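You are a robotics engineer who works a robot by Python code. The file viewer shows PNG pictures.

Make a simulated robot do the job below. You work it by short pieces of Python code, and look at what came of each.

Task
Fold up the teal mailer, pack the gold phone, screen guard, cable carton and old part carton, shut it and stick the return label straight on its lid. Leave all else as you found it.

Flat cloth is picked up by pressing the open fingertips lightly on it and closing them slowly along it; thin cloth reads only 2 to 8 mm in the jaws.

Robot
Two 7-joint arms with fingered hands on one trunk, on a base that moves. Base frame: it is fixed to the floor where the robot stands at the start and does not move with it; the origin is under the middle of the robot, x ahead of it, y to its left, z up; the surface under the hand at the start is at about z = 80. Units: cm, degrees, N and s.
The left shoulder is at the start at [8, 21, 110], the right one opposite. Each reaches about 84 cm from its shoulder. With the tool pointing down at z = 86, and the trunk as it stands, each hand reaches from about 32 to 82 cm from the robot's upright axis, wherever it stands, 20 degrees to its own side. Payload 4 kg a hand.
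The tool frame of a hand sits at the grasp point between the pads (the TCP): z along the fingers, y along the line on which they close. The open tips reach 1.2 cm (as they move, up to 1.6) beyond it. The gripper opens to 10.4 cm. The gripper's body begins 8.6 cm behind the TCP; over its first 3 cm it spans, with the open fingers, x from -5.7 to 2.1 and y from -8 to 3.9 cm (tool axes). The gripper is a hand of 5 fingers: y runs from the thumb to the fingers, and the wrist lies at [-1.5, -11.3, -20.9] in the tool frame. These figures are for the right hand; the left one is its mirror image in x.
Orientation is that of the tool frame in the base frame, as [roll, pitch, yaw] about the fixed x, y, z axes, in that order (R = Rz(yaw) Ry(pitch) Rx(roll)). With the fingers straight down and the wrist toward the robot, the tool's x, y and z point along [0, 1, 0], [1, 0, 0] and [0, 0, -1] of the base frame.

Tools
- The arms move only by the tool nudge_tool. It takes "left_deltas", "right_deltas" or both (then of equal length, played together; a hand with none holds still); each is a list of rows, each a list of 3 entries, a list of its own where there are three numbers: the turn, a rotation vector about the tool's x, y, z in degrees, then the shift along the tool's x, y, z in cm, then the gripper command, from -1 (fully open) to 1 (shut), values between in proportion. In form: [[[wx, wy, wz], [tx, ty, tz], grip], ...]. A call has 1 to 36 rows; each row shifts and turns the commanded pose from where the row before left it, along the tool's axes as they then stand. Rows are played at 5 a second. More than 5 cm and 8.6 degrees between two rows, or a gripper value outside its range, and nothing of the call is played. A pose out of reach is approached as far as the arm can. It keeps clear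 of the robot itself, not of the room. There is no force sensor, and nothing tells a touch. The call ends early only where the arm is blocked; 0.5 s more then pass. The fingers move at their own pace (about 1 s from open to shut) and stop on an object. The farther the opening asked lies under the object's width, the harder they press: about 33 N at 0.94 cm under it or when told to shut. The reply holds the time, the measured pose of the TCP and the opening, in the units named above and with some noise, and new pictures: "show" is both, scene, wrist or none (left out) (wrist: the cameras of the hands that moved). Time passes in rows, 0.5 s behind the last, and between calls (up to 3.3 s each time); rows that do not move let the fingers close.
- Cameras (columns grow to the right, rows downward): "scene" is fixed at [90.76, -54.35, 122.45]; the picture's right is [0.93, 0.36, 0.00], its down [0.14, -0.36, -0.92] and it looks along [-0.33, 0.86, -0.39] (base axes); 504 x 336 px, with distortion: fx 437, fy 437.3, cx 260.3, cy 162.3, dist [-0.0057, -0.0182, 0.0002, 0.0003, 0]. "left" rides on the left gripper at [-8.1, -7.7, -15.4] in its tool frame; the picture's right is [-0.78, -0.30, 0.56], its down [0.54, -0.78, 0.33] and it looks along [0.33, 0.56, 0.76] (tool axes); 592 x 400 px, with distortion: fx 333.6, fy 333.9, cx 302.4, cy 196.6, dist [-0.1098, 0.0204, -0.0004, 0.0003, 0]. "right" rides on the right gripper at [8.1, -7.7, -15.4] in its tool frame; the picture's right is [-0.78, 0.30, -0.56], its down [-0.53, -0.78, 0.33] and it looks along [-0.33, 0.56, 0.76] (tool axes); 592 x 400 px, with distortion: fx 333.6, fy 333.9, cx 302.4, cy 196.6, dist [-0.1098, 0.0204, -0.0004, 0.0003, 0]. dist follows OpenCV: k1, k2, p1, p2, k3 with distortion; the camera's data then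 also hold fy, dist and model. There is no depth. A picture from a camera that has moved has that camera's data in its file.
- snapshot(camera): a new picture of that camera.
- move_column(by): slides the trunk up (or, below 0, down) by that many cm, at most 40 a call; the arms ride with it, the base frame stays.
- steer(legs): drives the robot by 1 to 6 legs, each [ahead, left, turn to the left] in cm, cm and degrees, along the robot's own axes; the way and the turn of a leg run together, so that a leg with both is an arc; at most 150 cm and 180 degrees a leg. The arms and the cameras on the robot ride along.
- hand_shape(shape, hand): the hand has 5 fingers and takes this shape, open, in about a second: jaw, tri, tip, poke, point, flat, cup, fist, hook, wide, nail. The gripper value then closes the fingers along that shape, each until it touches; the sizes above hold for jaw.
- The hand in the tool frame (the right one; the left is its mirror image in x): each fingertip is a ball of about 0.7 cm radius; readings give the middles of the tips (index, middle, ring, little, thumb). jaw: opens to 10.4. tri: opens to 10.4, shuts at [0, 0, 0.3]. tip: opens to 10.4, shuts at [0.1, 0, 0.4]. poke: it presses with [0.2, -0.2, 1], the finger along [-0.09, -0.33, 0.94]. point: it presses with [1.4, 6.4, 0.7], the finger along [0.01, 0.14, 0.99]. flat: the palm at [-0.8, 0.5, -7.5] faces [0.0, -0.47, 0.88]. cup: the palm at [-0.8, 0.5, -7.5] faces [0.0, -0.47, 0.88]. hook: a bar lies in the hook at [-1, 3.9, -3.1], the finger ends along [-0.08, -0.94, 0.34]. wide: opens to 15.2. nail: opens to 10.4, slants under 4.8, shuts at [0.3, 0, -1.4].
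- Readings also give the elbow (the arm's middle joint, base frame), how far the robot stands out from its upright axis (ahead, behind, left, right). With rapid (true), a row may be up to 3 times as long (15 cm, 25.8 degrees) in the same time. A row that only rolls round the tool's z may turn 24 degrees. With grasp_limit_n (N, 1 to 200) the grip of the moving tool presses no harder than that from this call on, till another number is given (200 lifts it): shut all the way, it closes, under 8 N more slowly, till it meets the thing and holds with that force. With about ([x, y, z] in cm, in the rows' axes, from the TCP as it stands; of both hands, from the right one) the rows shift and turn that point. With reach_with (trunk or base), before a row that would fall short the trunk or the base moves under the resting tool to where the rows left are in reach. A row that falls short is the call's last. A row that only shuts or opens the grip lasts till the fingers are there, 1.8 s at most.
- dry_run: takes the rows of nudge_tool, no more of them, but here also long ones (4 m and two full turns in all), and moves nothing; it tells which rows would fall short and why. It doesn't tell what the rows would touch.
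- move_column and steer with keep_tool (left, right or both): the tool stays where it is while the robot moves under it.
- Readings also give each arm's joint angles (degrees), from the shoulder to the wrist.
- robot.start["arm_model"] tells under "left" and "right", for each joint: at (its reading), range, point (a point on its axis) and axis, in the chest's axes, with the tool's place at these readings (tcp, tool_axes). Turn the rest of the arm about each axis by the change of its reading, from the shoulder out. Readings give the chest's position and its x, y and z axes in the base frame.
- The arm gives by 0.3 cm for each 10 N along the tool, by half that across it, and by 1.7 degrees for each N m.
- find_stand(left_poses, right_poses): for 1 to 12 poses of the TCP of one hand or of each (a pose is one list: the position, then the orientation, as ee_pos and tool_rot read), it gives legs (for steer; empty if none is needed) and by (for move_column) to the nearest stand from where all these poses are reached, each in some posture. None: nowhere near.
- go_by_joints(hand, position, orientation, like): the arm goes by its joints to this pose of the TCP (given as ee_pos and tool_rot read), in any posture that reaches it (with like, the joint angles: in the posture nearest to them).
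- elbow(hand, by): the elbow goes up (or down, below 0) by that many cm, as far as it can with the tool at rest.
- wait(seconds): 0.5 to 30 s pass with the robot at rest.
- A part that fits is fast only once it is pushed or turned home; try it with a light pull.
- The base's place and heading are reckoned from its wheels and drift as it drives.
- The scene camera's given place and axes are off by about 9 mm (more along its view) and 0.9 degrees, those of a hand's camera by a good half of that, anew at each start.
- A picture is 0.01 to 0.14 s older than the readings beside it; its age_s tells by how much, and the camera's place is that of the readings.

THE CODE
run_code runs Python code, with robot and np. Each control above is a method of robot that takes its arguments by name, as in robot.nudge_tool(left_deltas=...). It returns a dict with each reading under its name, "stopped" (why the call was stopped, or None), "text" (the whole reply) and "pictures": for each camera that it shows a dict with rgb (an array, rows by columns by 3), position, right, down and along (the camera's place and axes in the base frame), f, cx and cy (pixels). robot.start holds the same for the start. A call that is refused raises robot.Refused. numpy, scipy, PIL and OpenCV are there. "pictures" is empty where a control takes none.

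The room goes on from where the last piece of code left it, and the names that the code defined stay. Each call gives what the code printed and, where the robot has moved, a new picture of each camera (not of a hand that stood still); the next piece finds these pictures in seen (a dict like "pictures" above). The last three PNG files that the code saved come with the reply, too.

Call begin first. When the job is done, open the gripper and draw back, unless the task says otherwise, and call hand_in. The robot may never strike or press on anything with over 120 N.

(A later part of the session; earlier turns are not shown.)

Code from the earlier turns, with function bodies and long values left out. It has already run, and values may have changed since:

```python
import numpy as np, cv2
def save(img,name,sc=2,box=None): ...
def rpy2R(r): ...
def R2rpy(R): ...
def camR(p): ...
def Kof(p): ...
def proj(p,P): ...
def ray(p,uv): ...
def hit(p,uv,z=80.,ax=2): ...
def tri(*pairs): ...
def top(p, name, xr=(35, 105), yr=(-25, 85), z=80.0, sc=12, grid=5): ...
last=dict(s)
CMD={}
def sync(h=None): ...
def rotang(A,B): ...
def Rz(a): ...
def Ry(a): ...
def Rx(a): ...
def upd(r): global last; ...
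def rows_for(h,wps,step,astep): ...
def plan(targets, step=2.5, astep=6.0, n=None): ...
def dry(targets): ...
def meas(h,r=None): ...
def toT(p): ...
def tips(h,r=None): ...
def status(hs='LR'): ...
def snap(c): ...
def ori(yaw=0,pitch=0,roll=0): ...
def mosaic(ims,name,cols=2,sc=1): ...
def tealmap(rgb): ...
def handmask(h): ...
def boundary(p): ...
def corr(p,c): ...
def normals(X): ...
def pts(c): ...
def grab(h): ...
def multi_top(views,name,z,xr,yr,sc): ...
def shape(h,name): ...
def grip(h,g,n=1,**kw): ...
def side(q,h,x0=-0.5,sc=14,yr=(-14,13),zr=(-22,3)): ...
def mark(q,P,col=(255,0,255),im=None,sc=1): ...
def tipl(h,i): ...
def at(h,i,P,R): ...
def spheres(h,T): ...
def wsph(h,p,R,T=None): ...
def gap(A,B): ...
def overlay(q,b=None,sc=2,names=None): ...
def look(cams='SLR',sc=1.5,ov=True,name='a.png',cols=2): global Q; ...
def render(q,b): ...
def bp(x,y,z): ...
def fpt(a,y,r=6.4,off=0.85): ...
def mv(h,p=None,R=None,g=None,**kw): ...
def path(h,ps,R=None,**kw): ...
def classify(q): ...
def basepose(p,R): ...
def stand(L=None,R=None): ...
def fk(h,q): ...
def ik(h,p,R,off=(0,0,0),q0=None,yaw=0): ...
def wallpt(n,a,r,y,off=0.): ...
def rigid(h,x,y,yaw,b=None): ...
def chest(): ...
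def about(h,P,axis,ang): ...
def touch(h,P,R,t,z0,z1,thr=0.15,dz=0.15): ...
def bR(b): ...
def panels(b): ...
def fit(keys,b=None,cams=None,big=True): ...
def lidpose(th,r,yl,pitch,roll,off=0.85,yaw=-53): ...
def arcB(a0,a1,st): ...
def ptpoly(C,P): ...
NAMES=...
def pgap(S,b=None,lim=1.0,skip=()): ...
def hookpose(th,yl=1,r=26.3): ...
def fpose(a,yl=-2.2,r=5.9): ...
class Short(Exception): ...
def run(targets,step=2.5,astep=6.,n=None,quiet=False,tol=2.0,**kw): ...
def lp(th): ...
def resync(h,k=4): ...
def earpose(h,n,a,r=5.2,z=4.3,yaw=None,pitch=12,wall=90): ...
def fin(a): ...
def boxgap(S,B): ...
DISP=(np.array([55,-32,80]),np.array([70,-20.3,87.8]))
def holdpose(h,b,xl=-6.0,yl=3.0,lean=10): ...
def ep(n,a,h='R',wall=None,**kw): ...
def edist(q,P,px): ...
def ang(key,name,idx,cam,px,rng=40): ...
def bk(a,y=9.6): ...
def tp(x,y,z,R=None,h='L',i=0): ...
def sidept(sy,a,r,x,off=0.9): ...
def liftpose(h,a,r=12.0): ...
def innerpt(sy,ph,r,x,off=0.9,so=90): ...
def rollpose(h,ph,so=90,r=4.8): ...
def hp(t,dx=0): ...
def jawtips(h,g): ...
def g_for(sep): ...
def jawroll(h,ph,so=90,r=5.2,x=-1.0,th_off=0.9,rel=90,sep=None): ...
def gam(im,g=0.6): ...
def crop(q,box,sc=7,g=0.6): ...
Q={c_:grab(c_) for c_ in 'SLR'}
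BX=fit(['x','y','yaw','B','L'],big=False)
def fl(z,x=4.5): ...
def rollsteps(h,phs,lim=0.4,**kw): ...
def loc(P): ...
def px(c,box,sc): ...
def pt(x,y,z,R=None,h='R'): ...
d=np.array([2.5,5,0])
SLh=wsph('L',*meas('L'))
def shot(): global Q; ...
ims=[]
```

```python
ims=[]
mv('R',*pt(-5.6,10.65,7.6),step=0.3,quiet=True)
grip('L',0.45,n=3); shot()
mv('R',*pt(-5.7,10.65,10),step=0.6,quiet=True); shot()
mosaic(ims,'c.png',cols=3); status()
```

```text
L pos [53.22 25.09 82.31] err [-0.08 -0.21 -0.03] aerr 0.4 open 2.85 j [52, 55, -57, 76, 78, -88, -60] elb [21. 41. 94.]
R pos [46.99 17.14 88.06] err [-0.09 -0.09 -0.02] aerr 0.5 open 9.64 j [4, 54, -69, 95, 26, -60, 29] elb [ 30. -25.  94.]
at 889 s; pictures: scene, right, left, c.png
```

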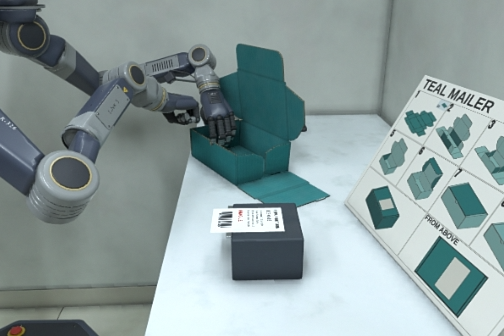

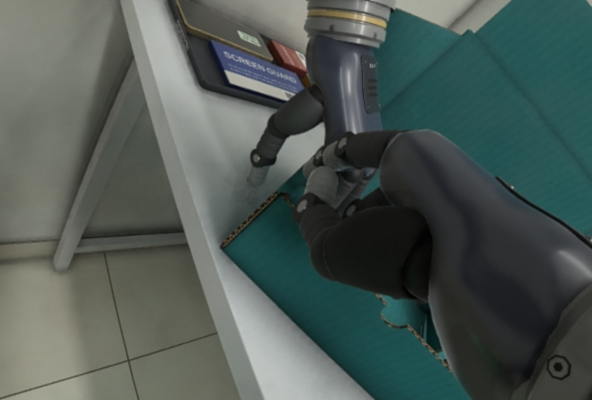

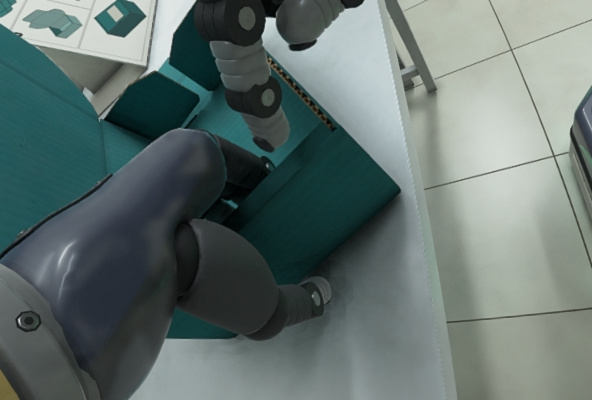

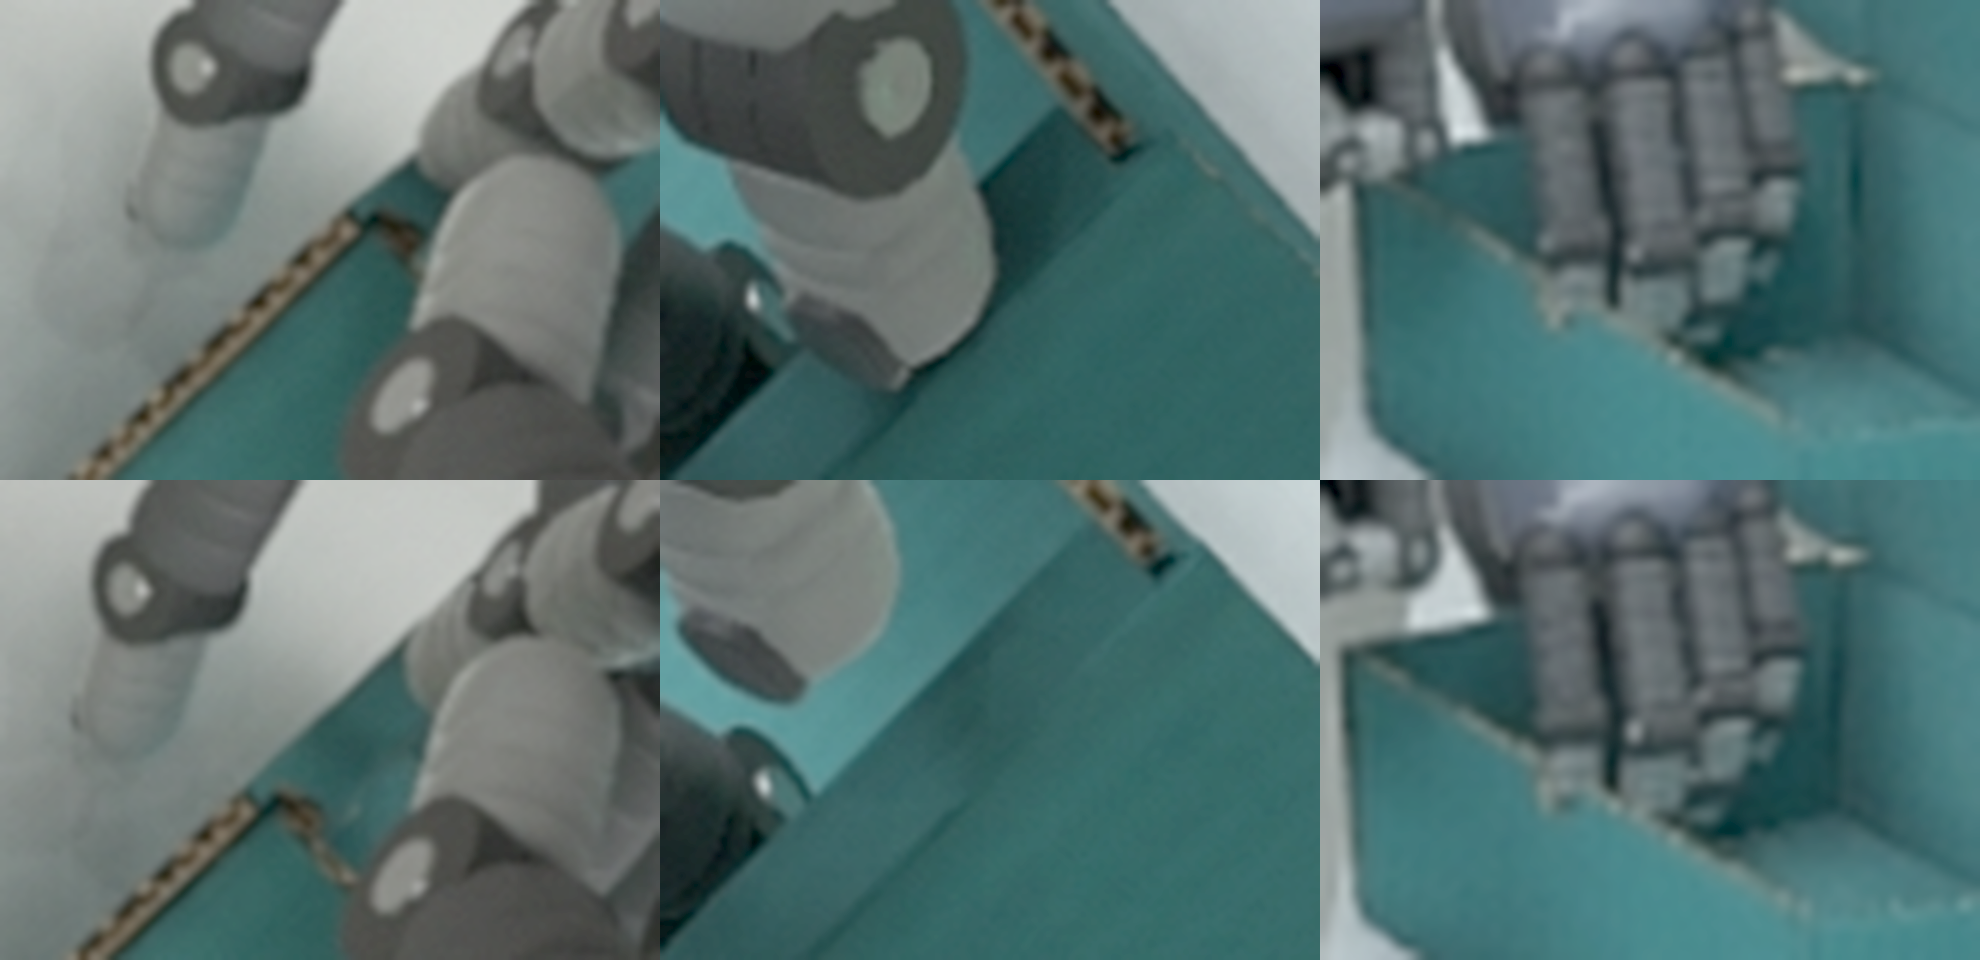

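```python
mv('R',CMD['R'][0]+np.array([-2,-6,4]),quiet=True)
grip('L',0.1,n=2)
mv('L',CMD['L'][0]+np.array([-0.5,-0.3,10]),step=1.5,quiet=True)
look('SLR',1.5,ov=False)
BX.update(PL=88,IL=92)
BX.update(fit(['x','y','yaw','B','L'],b=dict(BX,x=60,y=15.5,yaw=29),big=True))
Rv=ori(BX['yaw']+55,15)
mv('R',bp(-2,-8,16),Rv)
look('SLR',1.5,ov=False)
```

```text
fit 4650 {'x': 60.0, 'y': 15.9, 'yaw': 30.4, 'B': 89.3, 'L': 3.8}
R pos [62.32  8.04 96.04] err [-0.    0.06 -0.11] aerr 0.2 open 0.02 j [2, 79, -50, 41, 94, -75, -57] elb [ 36. -24. 105.]
at 896 s; pictures: scene, right, left, a.png
```

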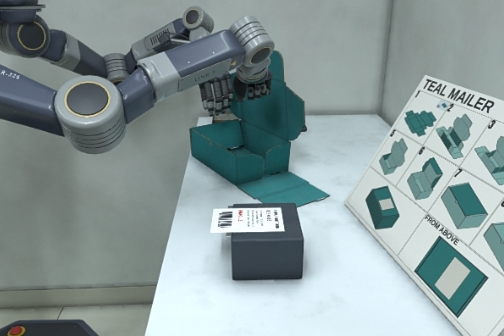

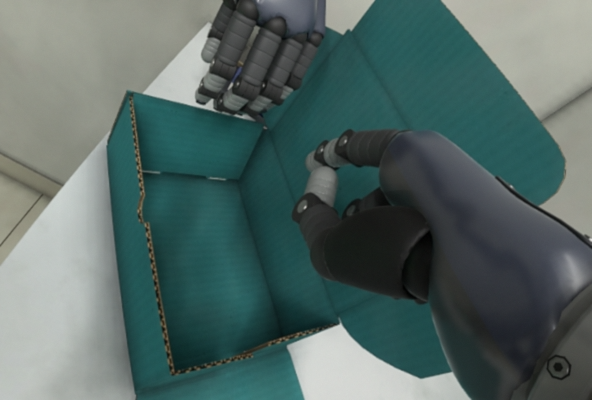

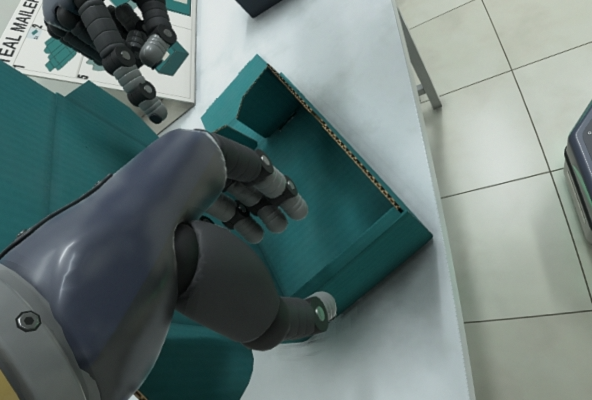

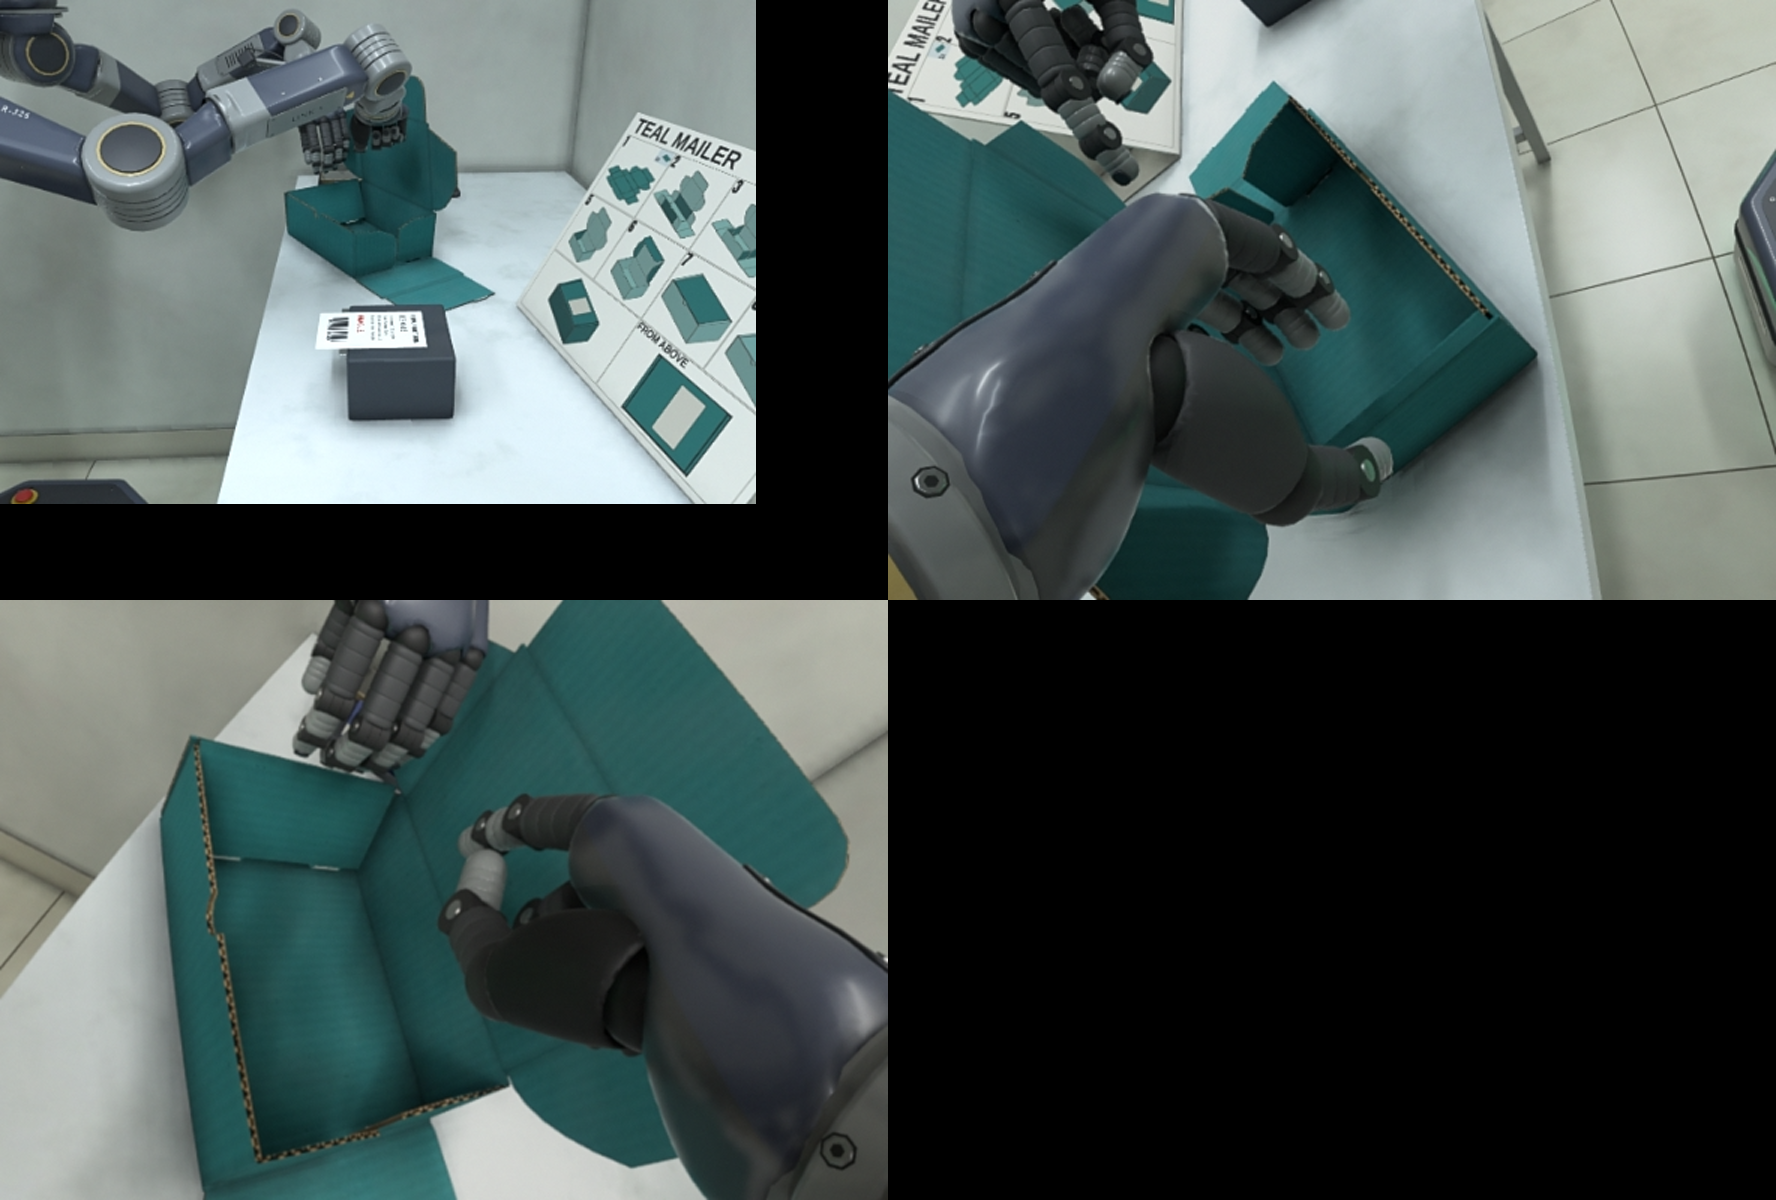

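```python
BX.update(fit(['x','y','yaw','B','L','SL'],big=False))
bx=(100,80,290,210)
o=overlay(Q['R'],sc=6)[bx[1]*6:bx[3]*6,bx[0]*6:bx[2]*6]
bl=(300,170,450,330)
ol=overlay(Q['L'],sc=5)[bl[1]*5:bl[3]*5,bl[0]*5:bl[2]*5]
mosaic([crop(Q['R'],bx,6),gam(o,.6),crop(Q['L'],bl,5),gam(ol,.6)],'c.png')
```

```text
fit 5902 {'x': 60.0, 'y': 15.9, 'yaw': 30.3, 'B': 89.1, 'L': 4.1, 'SL': 90.5}
at 896 s; pictures: none, as the robot has not moved
```

View /workdir/runs/start0/c.png

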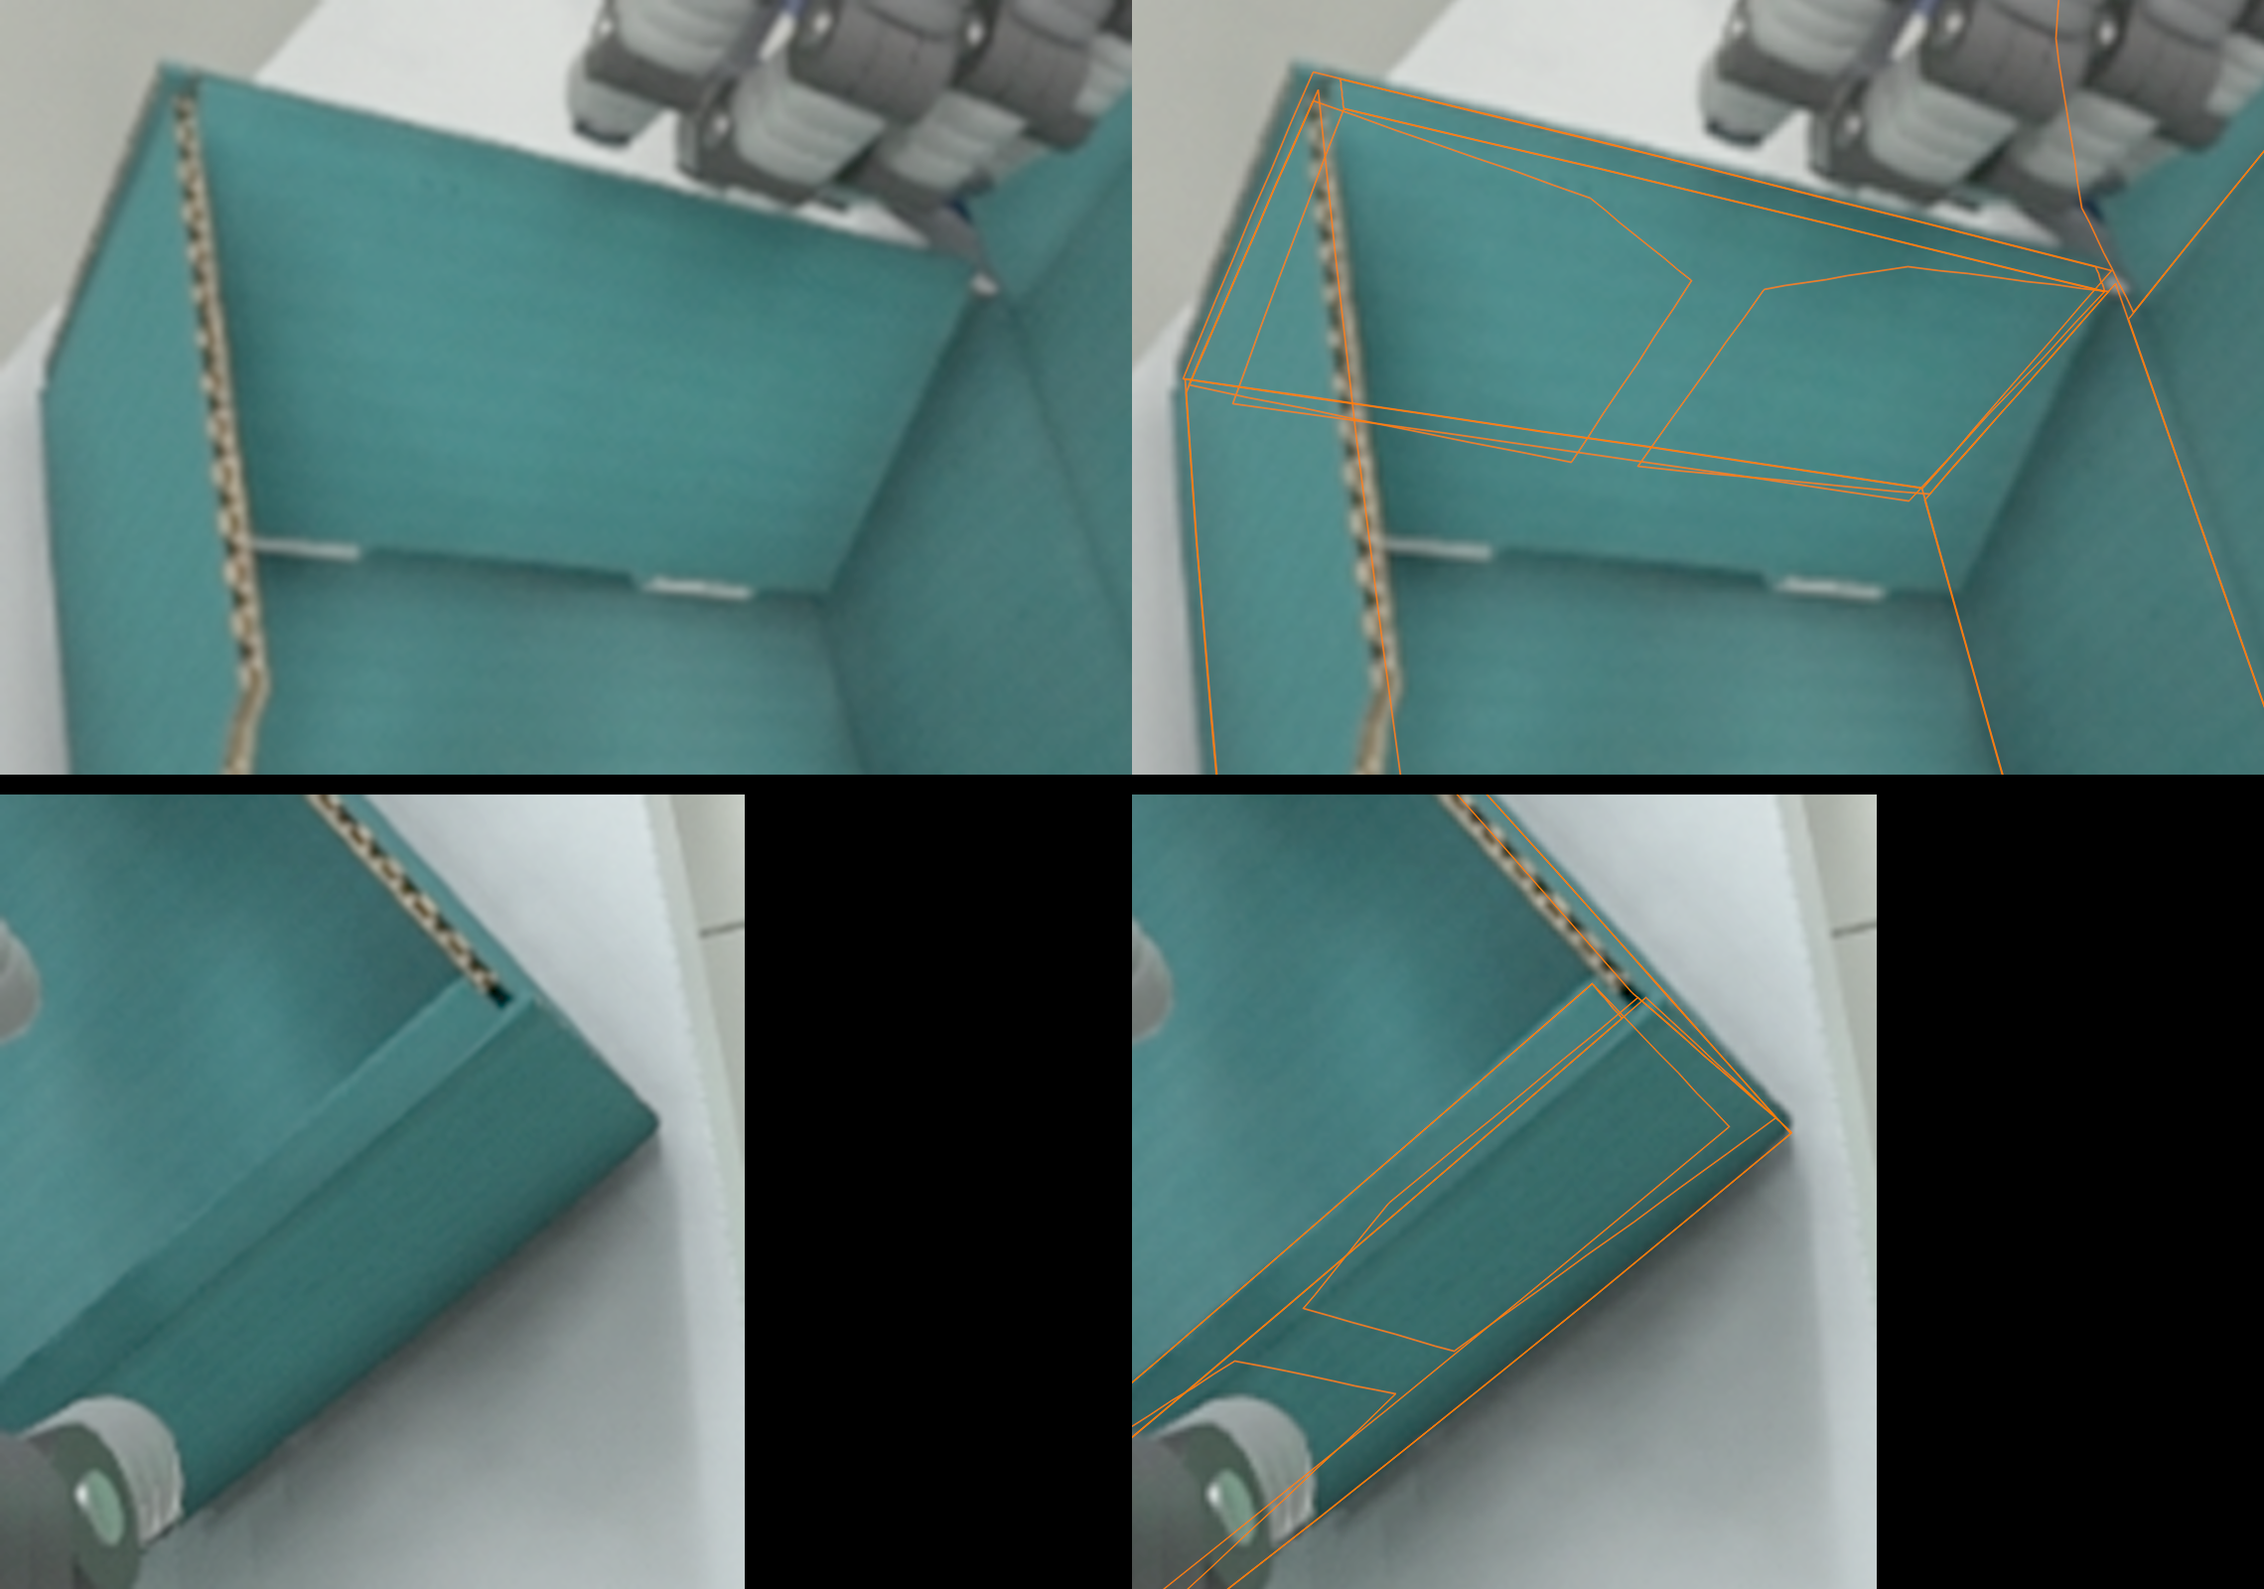

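```python
CAMP={'R':np.array([8.1,-7.7,-15.4]),'L':np.array([-8.1,-7.7,-15.4])}
def campose(h,R,target,dist,uv=(200,230)):
    # pose so that target appears at pixel uv at distance dist
    q=Q[h]; d=q['tR'].T@ray(q,uv)[0]; c=q['tR'].T@(q['position']-q['tp'])
    return np.array(target)-R@(c+d*dist),R
for yw in (-30,0,30):
  for pc in (0,15,30):
    R=ori(BX['yaw']+yw,pc); p,R=campose('R',R,bp(-3.9,-27,0),20,(200,200)); S=wsph('R',p,R)
    print(yw,pc,np.round(p,1),'minz %.1f'%(S[:,2]-S[:,3]).min(),pgap(S,lim=1.5),boxgap(S,DISP),ik('R',p,R)[:2])
```

```text
-30 0 [ 69.7 -15.8  82.4] minz 81.7 {} (0.1, 'lt4') (0.0, [19, 63, -55, 58, 31, -68, 27])
-30 15 [ 69.1 -15.9  82.1] minz 83.1 {} (-0.5, 'lt3') (0.0, [18, 44, -39, 73, 8, -59, 23])
-30 30 [ 68.6 -15.9  81.8] minz 82.9 {} (-0.7, 'lt2') (0.01, [7, 28, -18, 80, -7, -41, 16])
0 0 [ 73.  -15.3  82.4] minz 81.7 {} (3.0, 'tb1') (0.0, [17, 73, -61, 36, 68, -56, -20])
0 15 [ 72.5 -15.5  82.1] minz 83.1 {} (1.3, 'tb1') (0.0, [25, 59, -52, 53, 60, -47, -23])
0 30 [ 72.1 -15.8  81.8] minz 82.9 {} (-0.4, 'rg5') (0.0, [28, 47, -43, 60, 66, -37, -40])
30 0 [ 75.5 -13.1  82.4] minz 81.7 {} (4.8, 'tb1') (2.32, [6, 79, -55, 12, 86, -61, -66])
30 15 [ 75.3 -13.6  82.1] minz 83.1 {} (2.0, 'tb1') (1.29, [11, 75, -46, 12, 95, -61, -79])
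30 30 [ 75.  -14.   81.8] minz 82.9 {} (-0.4, 'tb2') (1.11, [14, 69, -37, 12, 104, -62, -93])
at 896 s; pictures: none, as the robot has not moved
```

```python
BX.update(PL=85,IL=73)
# right camera closer
Rv=ori(BX['yaw']+50,8)
p,R=campose('R',Rv,bp(3.9,10.9,0.3),27,(235,150)); S=wsph('R',p,R); print(np.round(p,1),loc(p),pgap(S,lim=2.5),ik('R',p,R))
tl=jawroll('L',156,x=-2.2,r=5.4,rel=92); print(tl[0],tl[2],ik('L',tl[0],tl[1]))
SL_=wsph('L',tl[0],tl[1],jawtips('L',tl[2])); print(gap(S,SL_),pgap(SL_,lim=0.8))
```

```text
[62.  18.  85.4] [2.82 0.78 5.25] {'B': (0.9, 'ix4'), 'L': (-1.1, 'lt2')} (0.0, [-18, 78, -55, 20, 89, -61, -57], [37.0, -14.0, 104.0], [61.0, 4.0, 105.0])
[53.03 23.55 83.6 ] 0.40869243334006844 (0.0, [53, 54, -58, 82, 76, -84, -47], [22.0, 41.0, 93.0], [49.0, 34.0, 105.0])
(np.float64(0.5), (45, 36)) {'FL': (0.7, 'th5'), 'DL': (0.4, 'fl1'), 'SL': (0.1, 'th5'), 'IL': (0.1, 'ix5')}
at 896 s; pictures: none, as the robot has not moved
```

```python
p=CMD['R'][0]+[0,0,-4]; S=wsph('R',p,CMD['R'][1]); print(pgap(S,lim=2.5),gap(S,SL_))
mv('R',p,quiet=True)
tl=jawroll('L',156,x=-2.4,r=5.4,rel=92)
mv('L',tl[0]+[0,0,9],tl[1],0.1,quiet=True)
mv('L',tl[0],tl[1],0.1,step=1.5,quiet=True)
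ims=[]
def tabshot(sc=9):
    q=grab('R'); u=proj(q,bp(3.6,10.6,0.6))[0].astype(int); ims.append(crop(q,(u[0]-40,u[1]-25,u[0]+35,u[1]+25),sc))
tabshot()
for ph in (166,172,177,181):
    mv('L',*jawroll('L',ph,x=-2.4,r=5.4,rel=92),step=0.6); tabshot()
grip('L',1.0,n=3); status('L'); tabshot()
mosaic(ims,'c.png',cols=3)
```

```text
{} (np.float64(7.6), (21, 29))
L pos [52.64 23.63 83.12] err [ 0.   -0.18  0.01] aerr 0.5 open 2.76 j [54, 54, -59, 84, 74, -84, -47] elb [19. 41. 93.]
L pos [52.47 23.81 82.82] err [-0.02 -0.23 -0.07] aerr 0.4 open 1.77 j [55, 53, -59, 84, 74, -84, -48] elb [19. 41. 93.]
L pos [52.38 23.81 82.91] err [ 0.02 -0.43  0.16] aerr 0.4 open 1.42 j [55, 53, -59, 84, 74, -84, -48] elb [19. 41. 93.]
L pos [52.22 23.9  82.83] err [-0.07 -0.44  0.19] aerr 0.4 open 1.25 j [55, 53, -59, 84, 74, -84, -48] elb [19. 41. 93.]
L pos [52.31 23.98 82.85] err [ 0.02 -0.36  0.21] aerr 0.5 open 0.95 j [56, 53, -59, 84, 74, -84, -48] elb [19. 41. 93.]
at 903 s; pictures: scene, right, left
```

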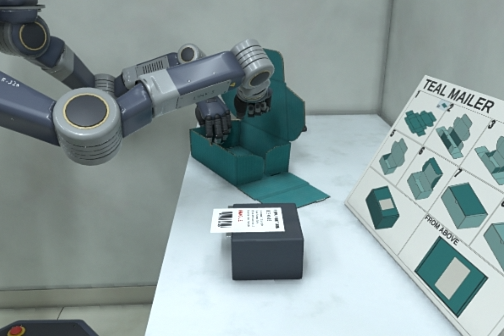

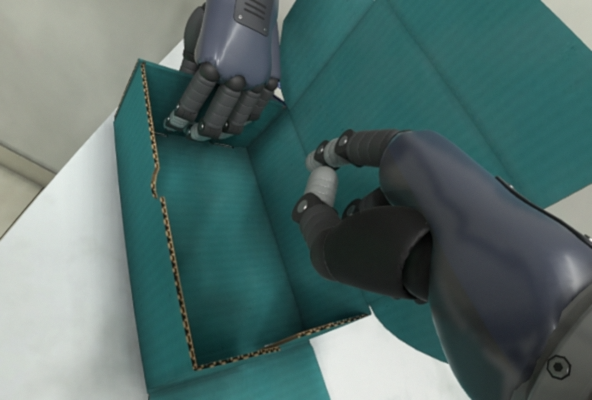

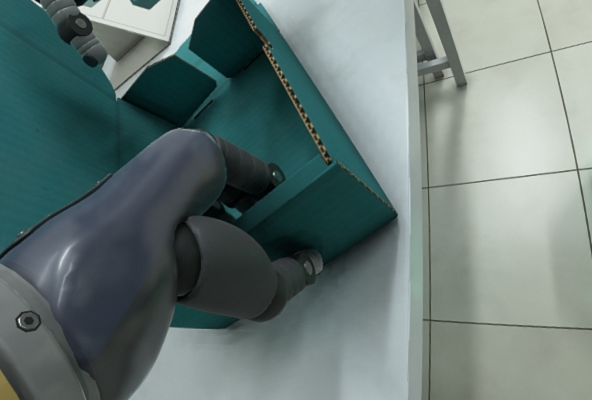

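View /workdir/runs/start0/c.png

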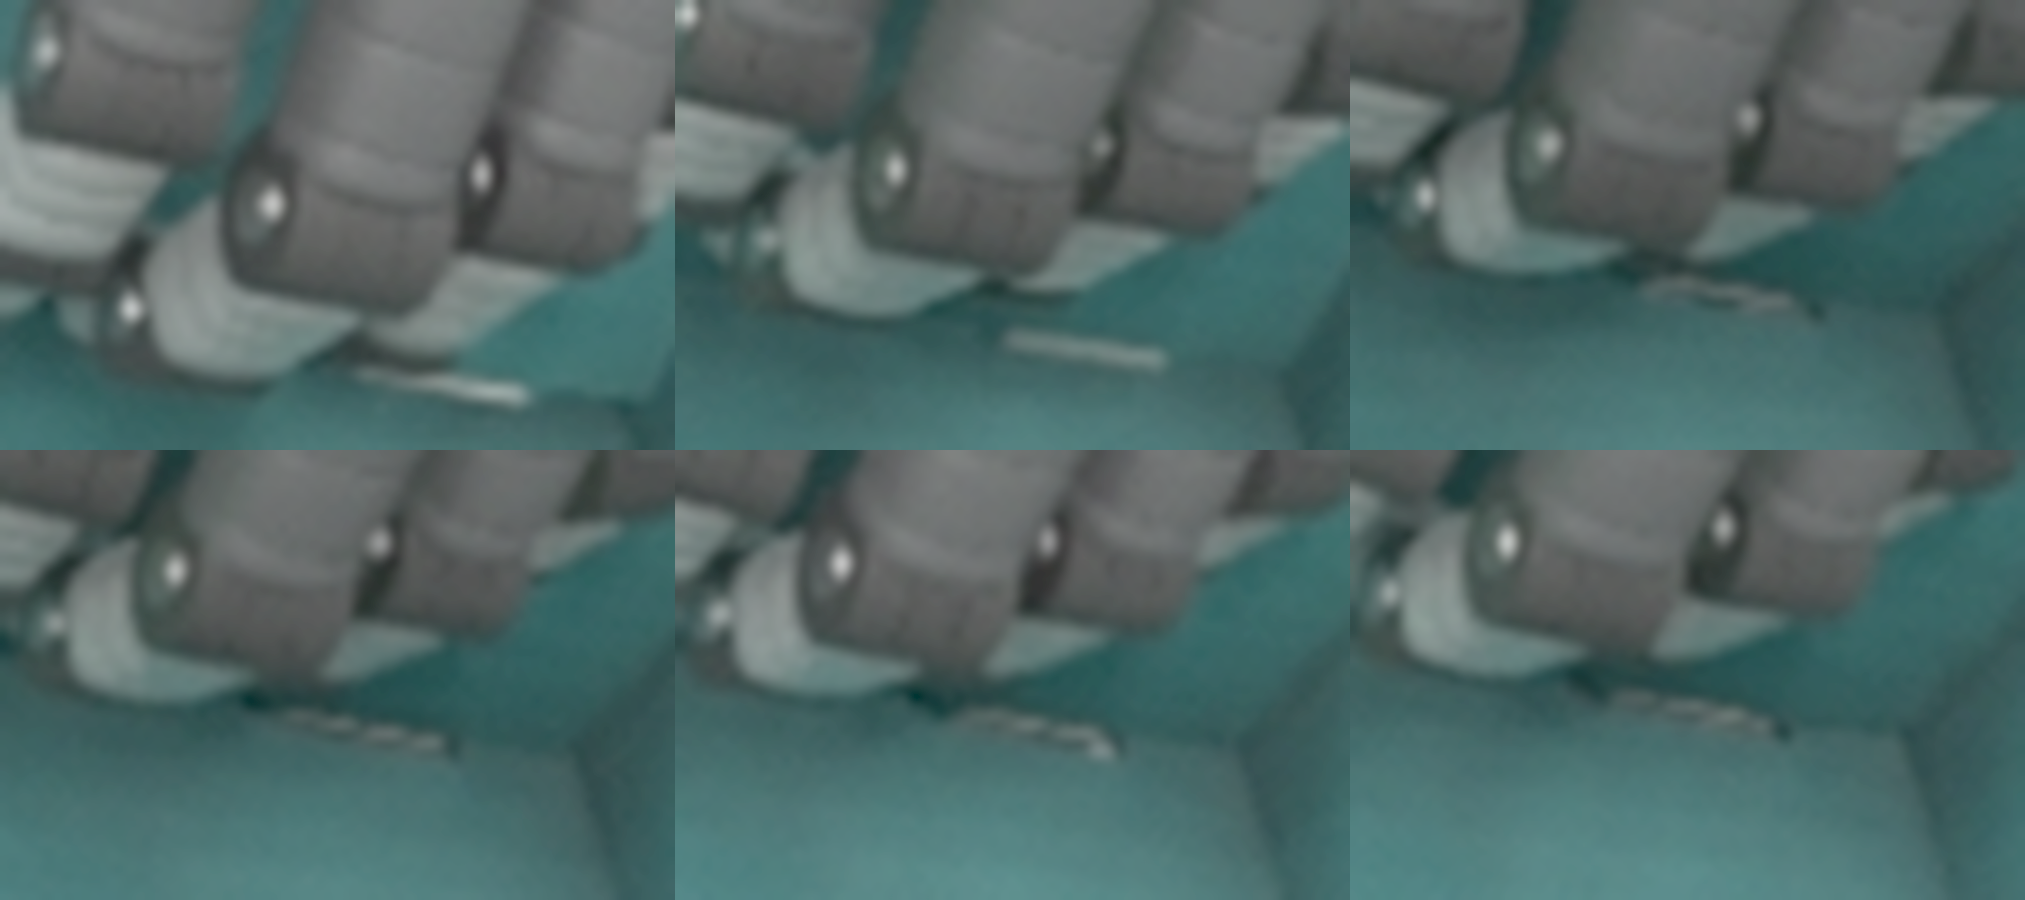

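```python
ims=[]
for g in (0.78,0.68,0.55,0.4,0.25,0.1):
    grip('L',g,n=2); tabshot(); print(g,last['left_opening'],loc(tips('L')[1]),loc(tips('L')[4]))
mosaic(ims,'d.png',cols=3)
```

```text
0.78 1.24 [-1.61  9.54  2.23] [-2.62 11.8   2.29]
0.68 1.76 [-1.52  9.33  2.12] [-2.61 12.11  2.34]
0.55 2.28 [-1.42  9.11  2.11] [-2.56 12.77  2.29]
0.4 3.13 [-1.54  8.65  2.09] [-2.5  13.23  2.25]
0.25 3.81 [-1.61  8.25  2.07] [-2.51 13.69  2.27]
0.1 4.55 [-1.61  7.94  2.08] [-2.38 14.1   2.24]
at 909 s; pictures: scene, left
```

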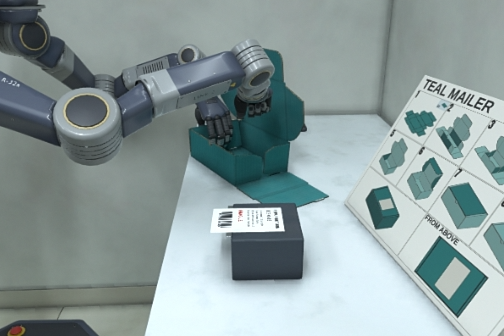

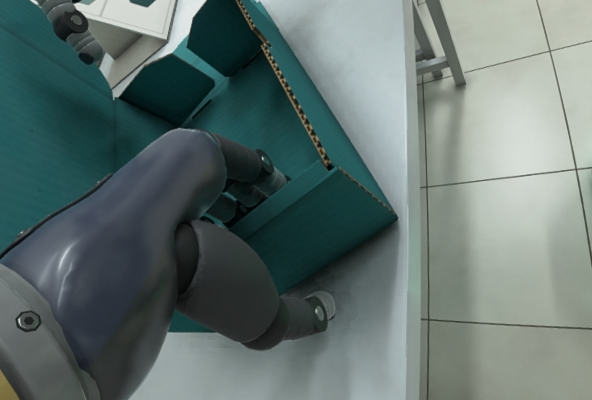

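View /workdir/runs/start0/d.png

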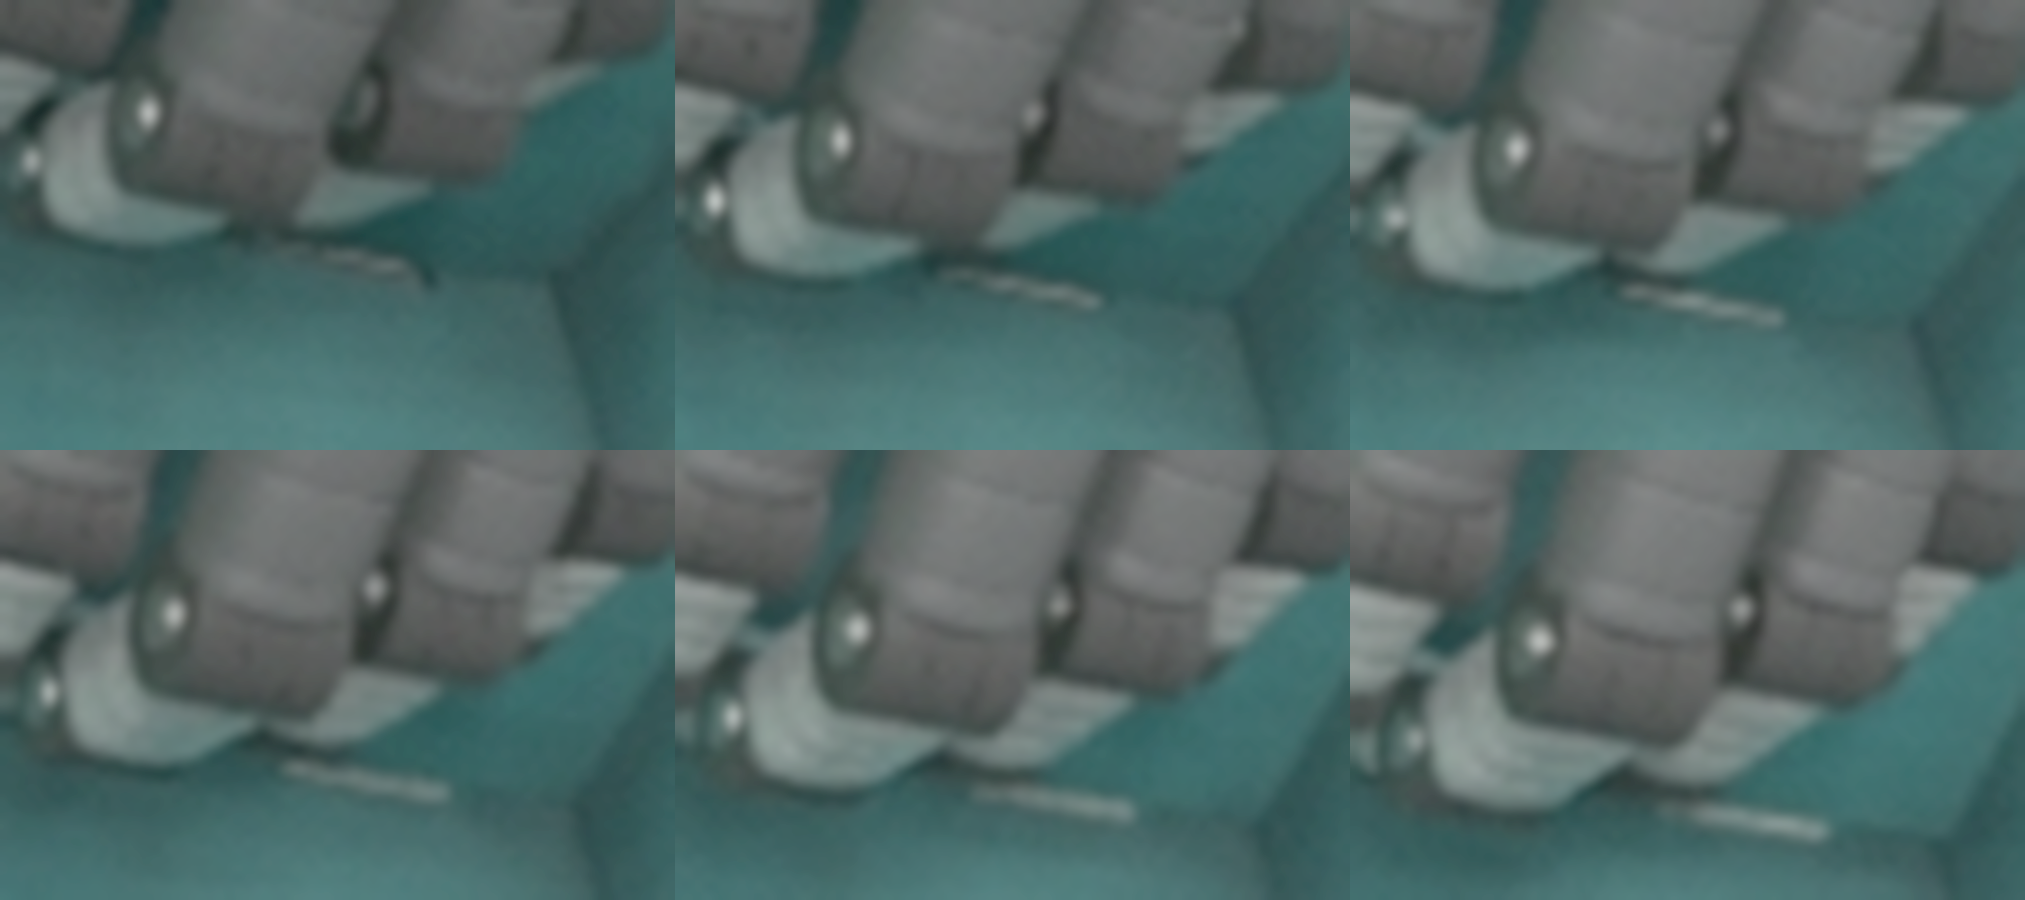

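```python
Qf={c:grab(c) for c in 'SLR'}
grip('L',1.0,n=6); status('L')
Q={c:grab(c) for c in 'SLR'}
BX.update(fit(['x','y','yaw','B','L'],big=False))
ims=[]
for q_ in (Qf,Q):
    ims.append(crop(q_['R'],(125,48,185,98),16)); ims.append(crop(q_['L'],(300,138,360,188),16))
mosaic(ims,'e.png')
```

```text
L pos [52.23 24.06 82.65] err [-0.07 -0.28  0.01] aerr 0.4 open 1.41 j [56, 53, -59, 84, 74, -84, -48] elb [19. 41. 93.]
fit 4863 {'x': 59.8, 'y': 15.1, 'yaw': 29.7, 'B': 85.0, 'L': 9.0}
at 911 s; pictures: scene, left, e.png
```

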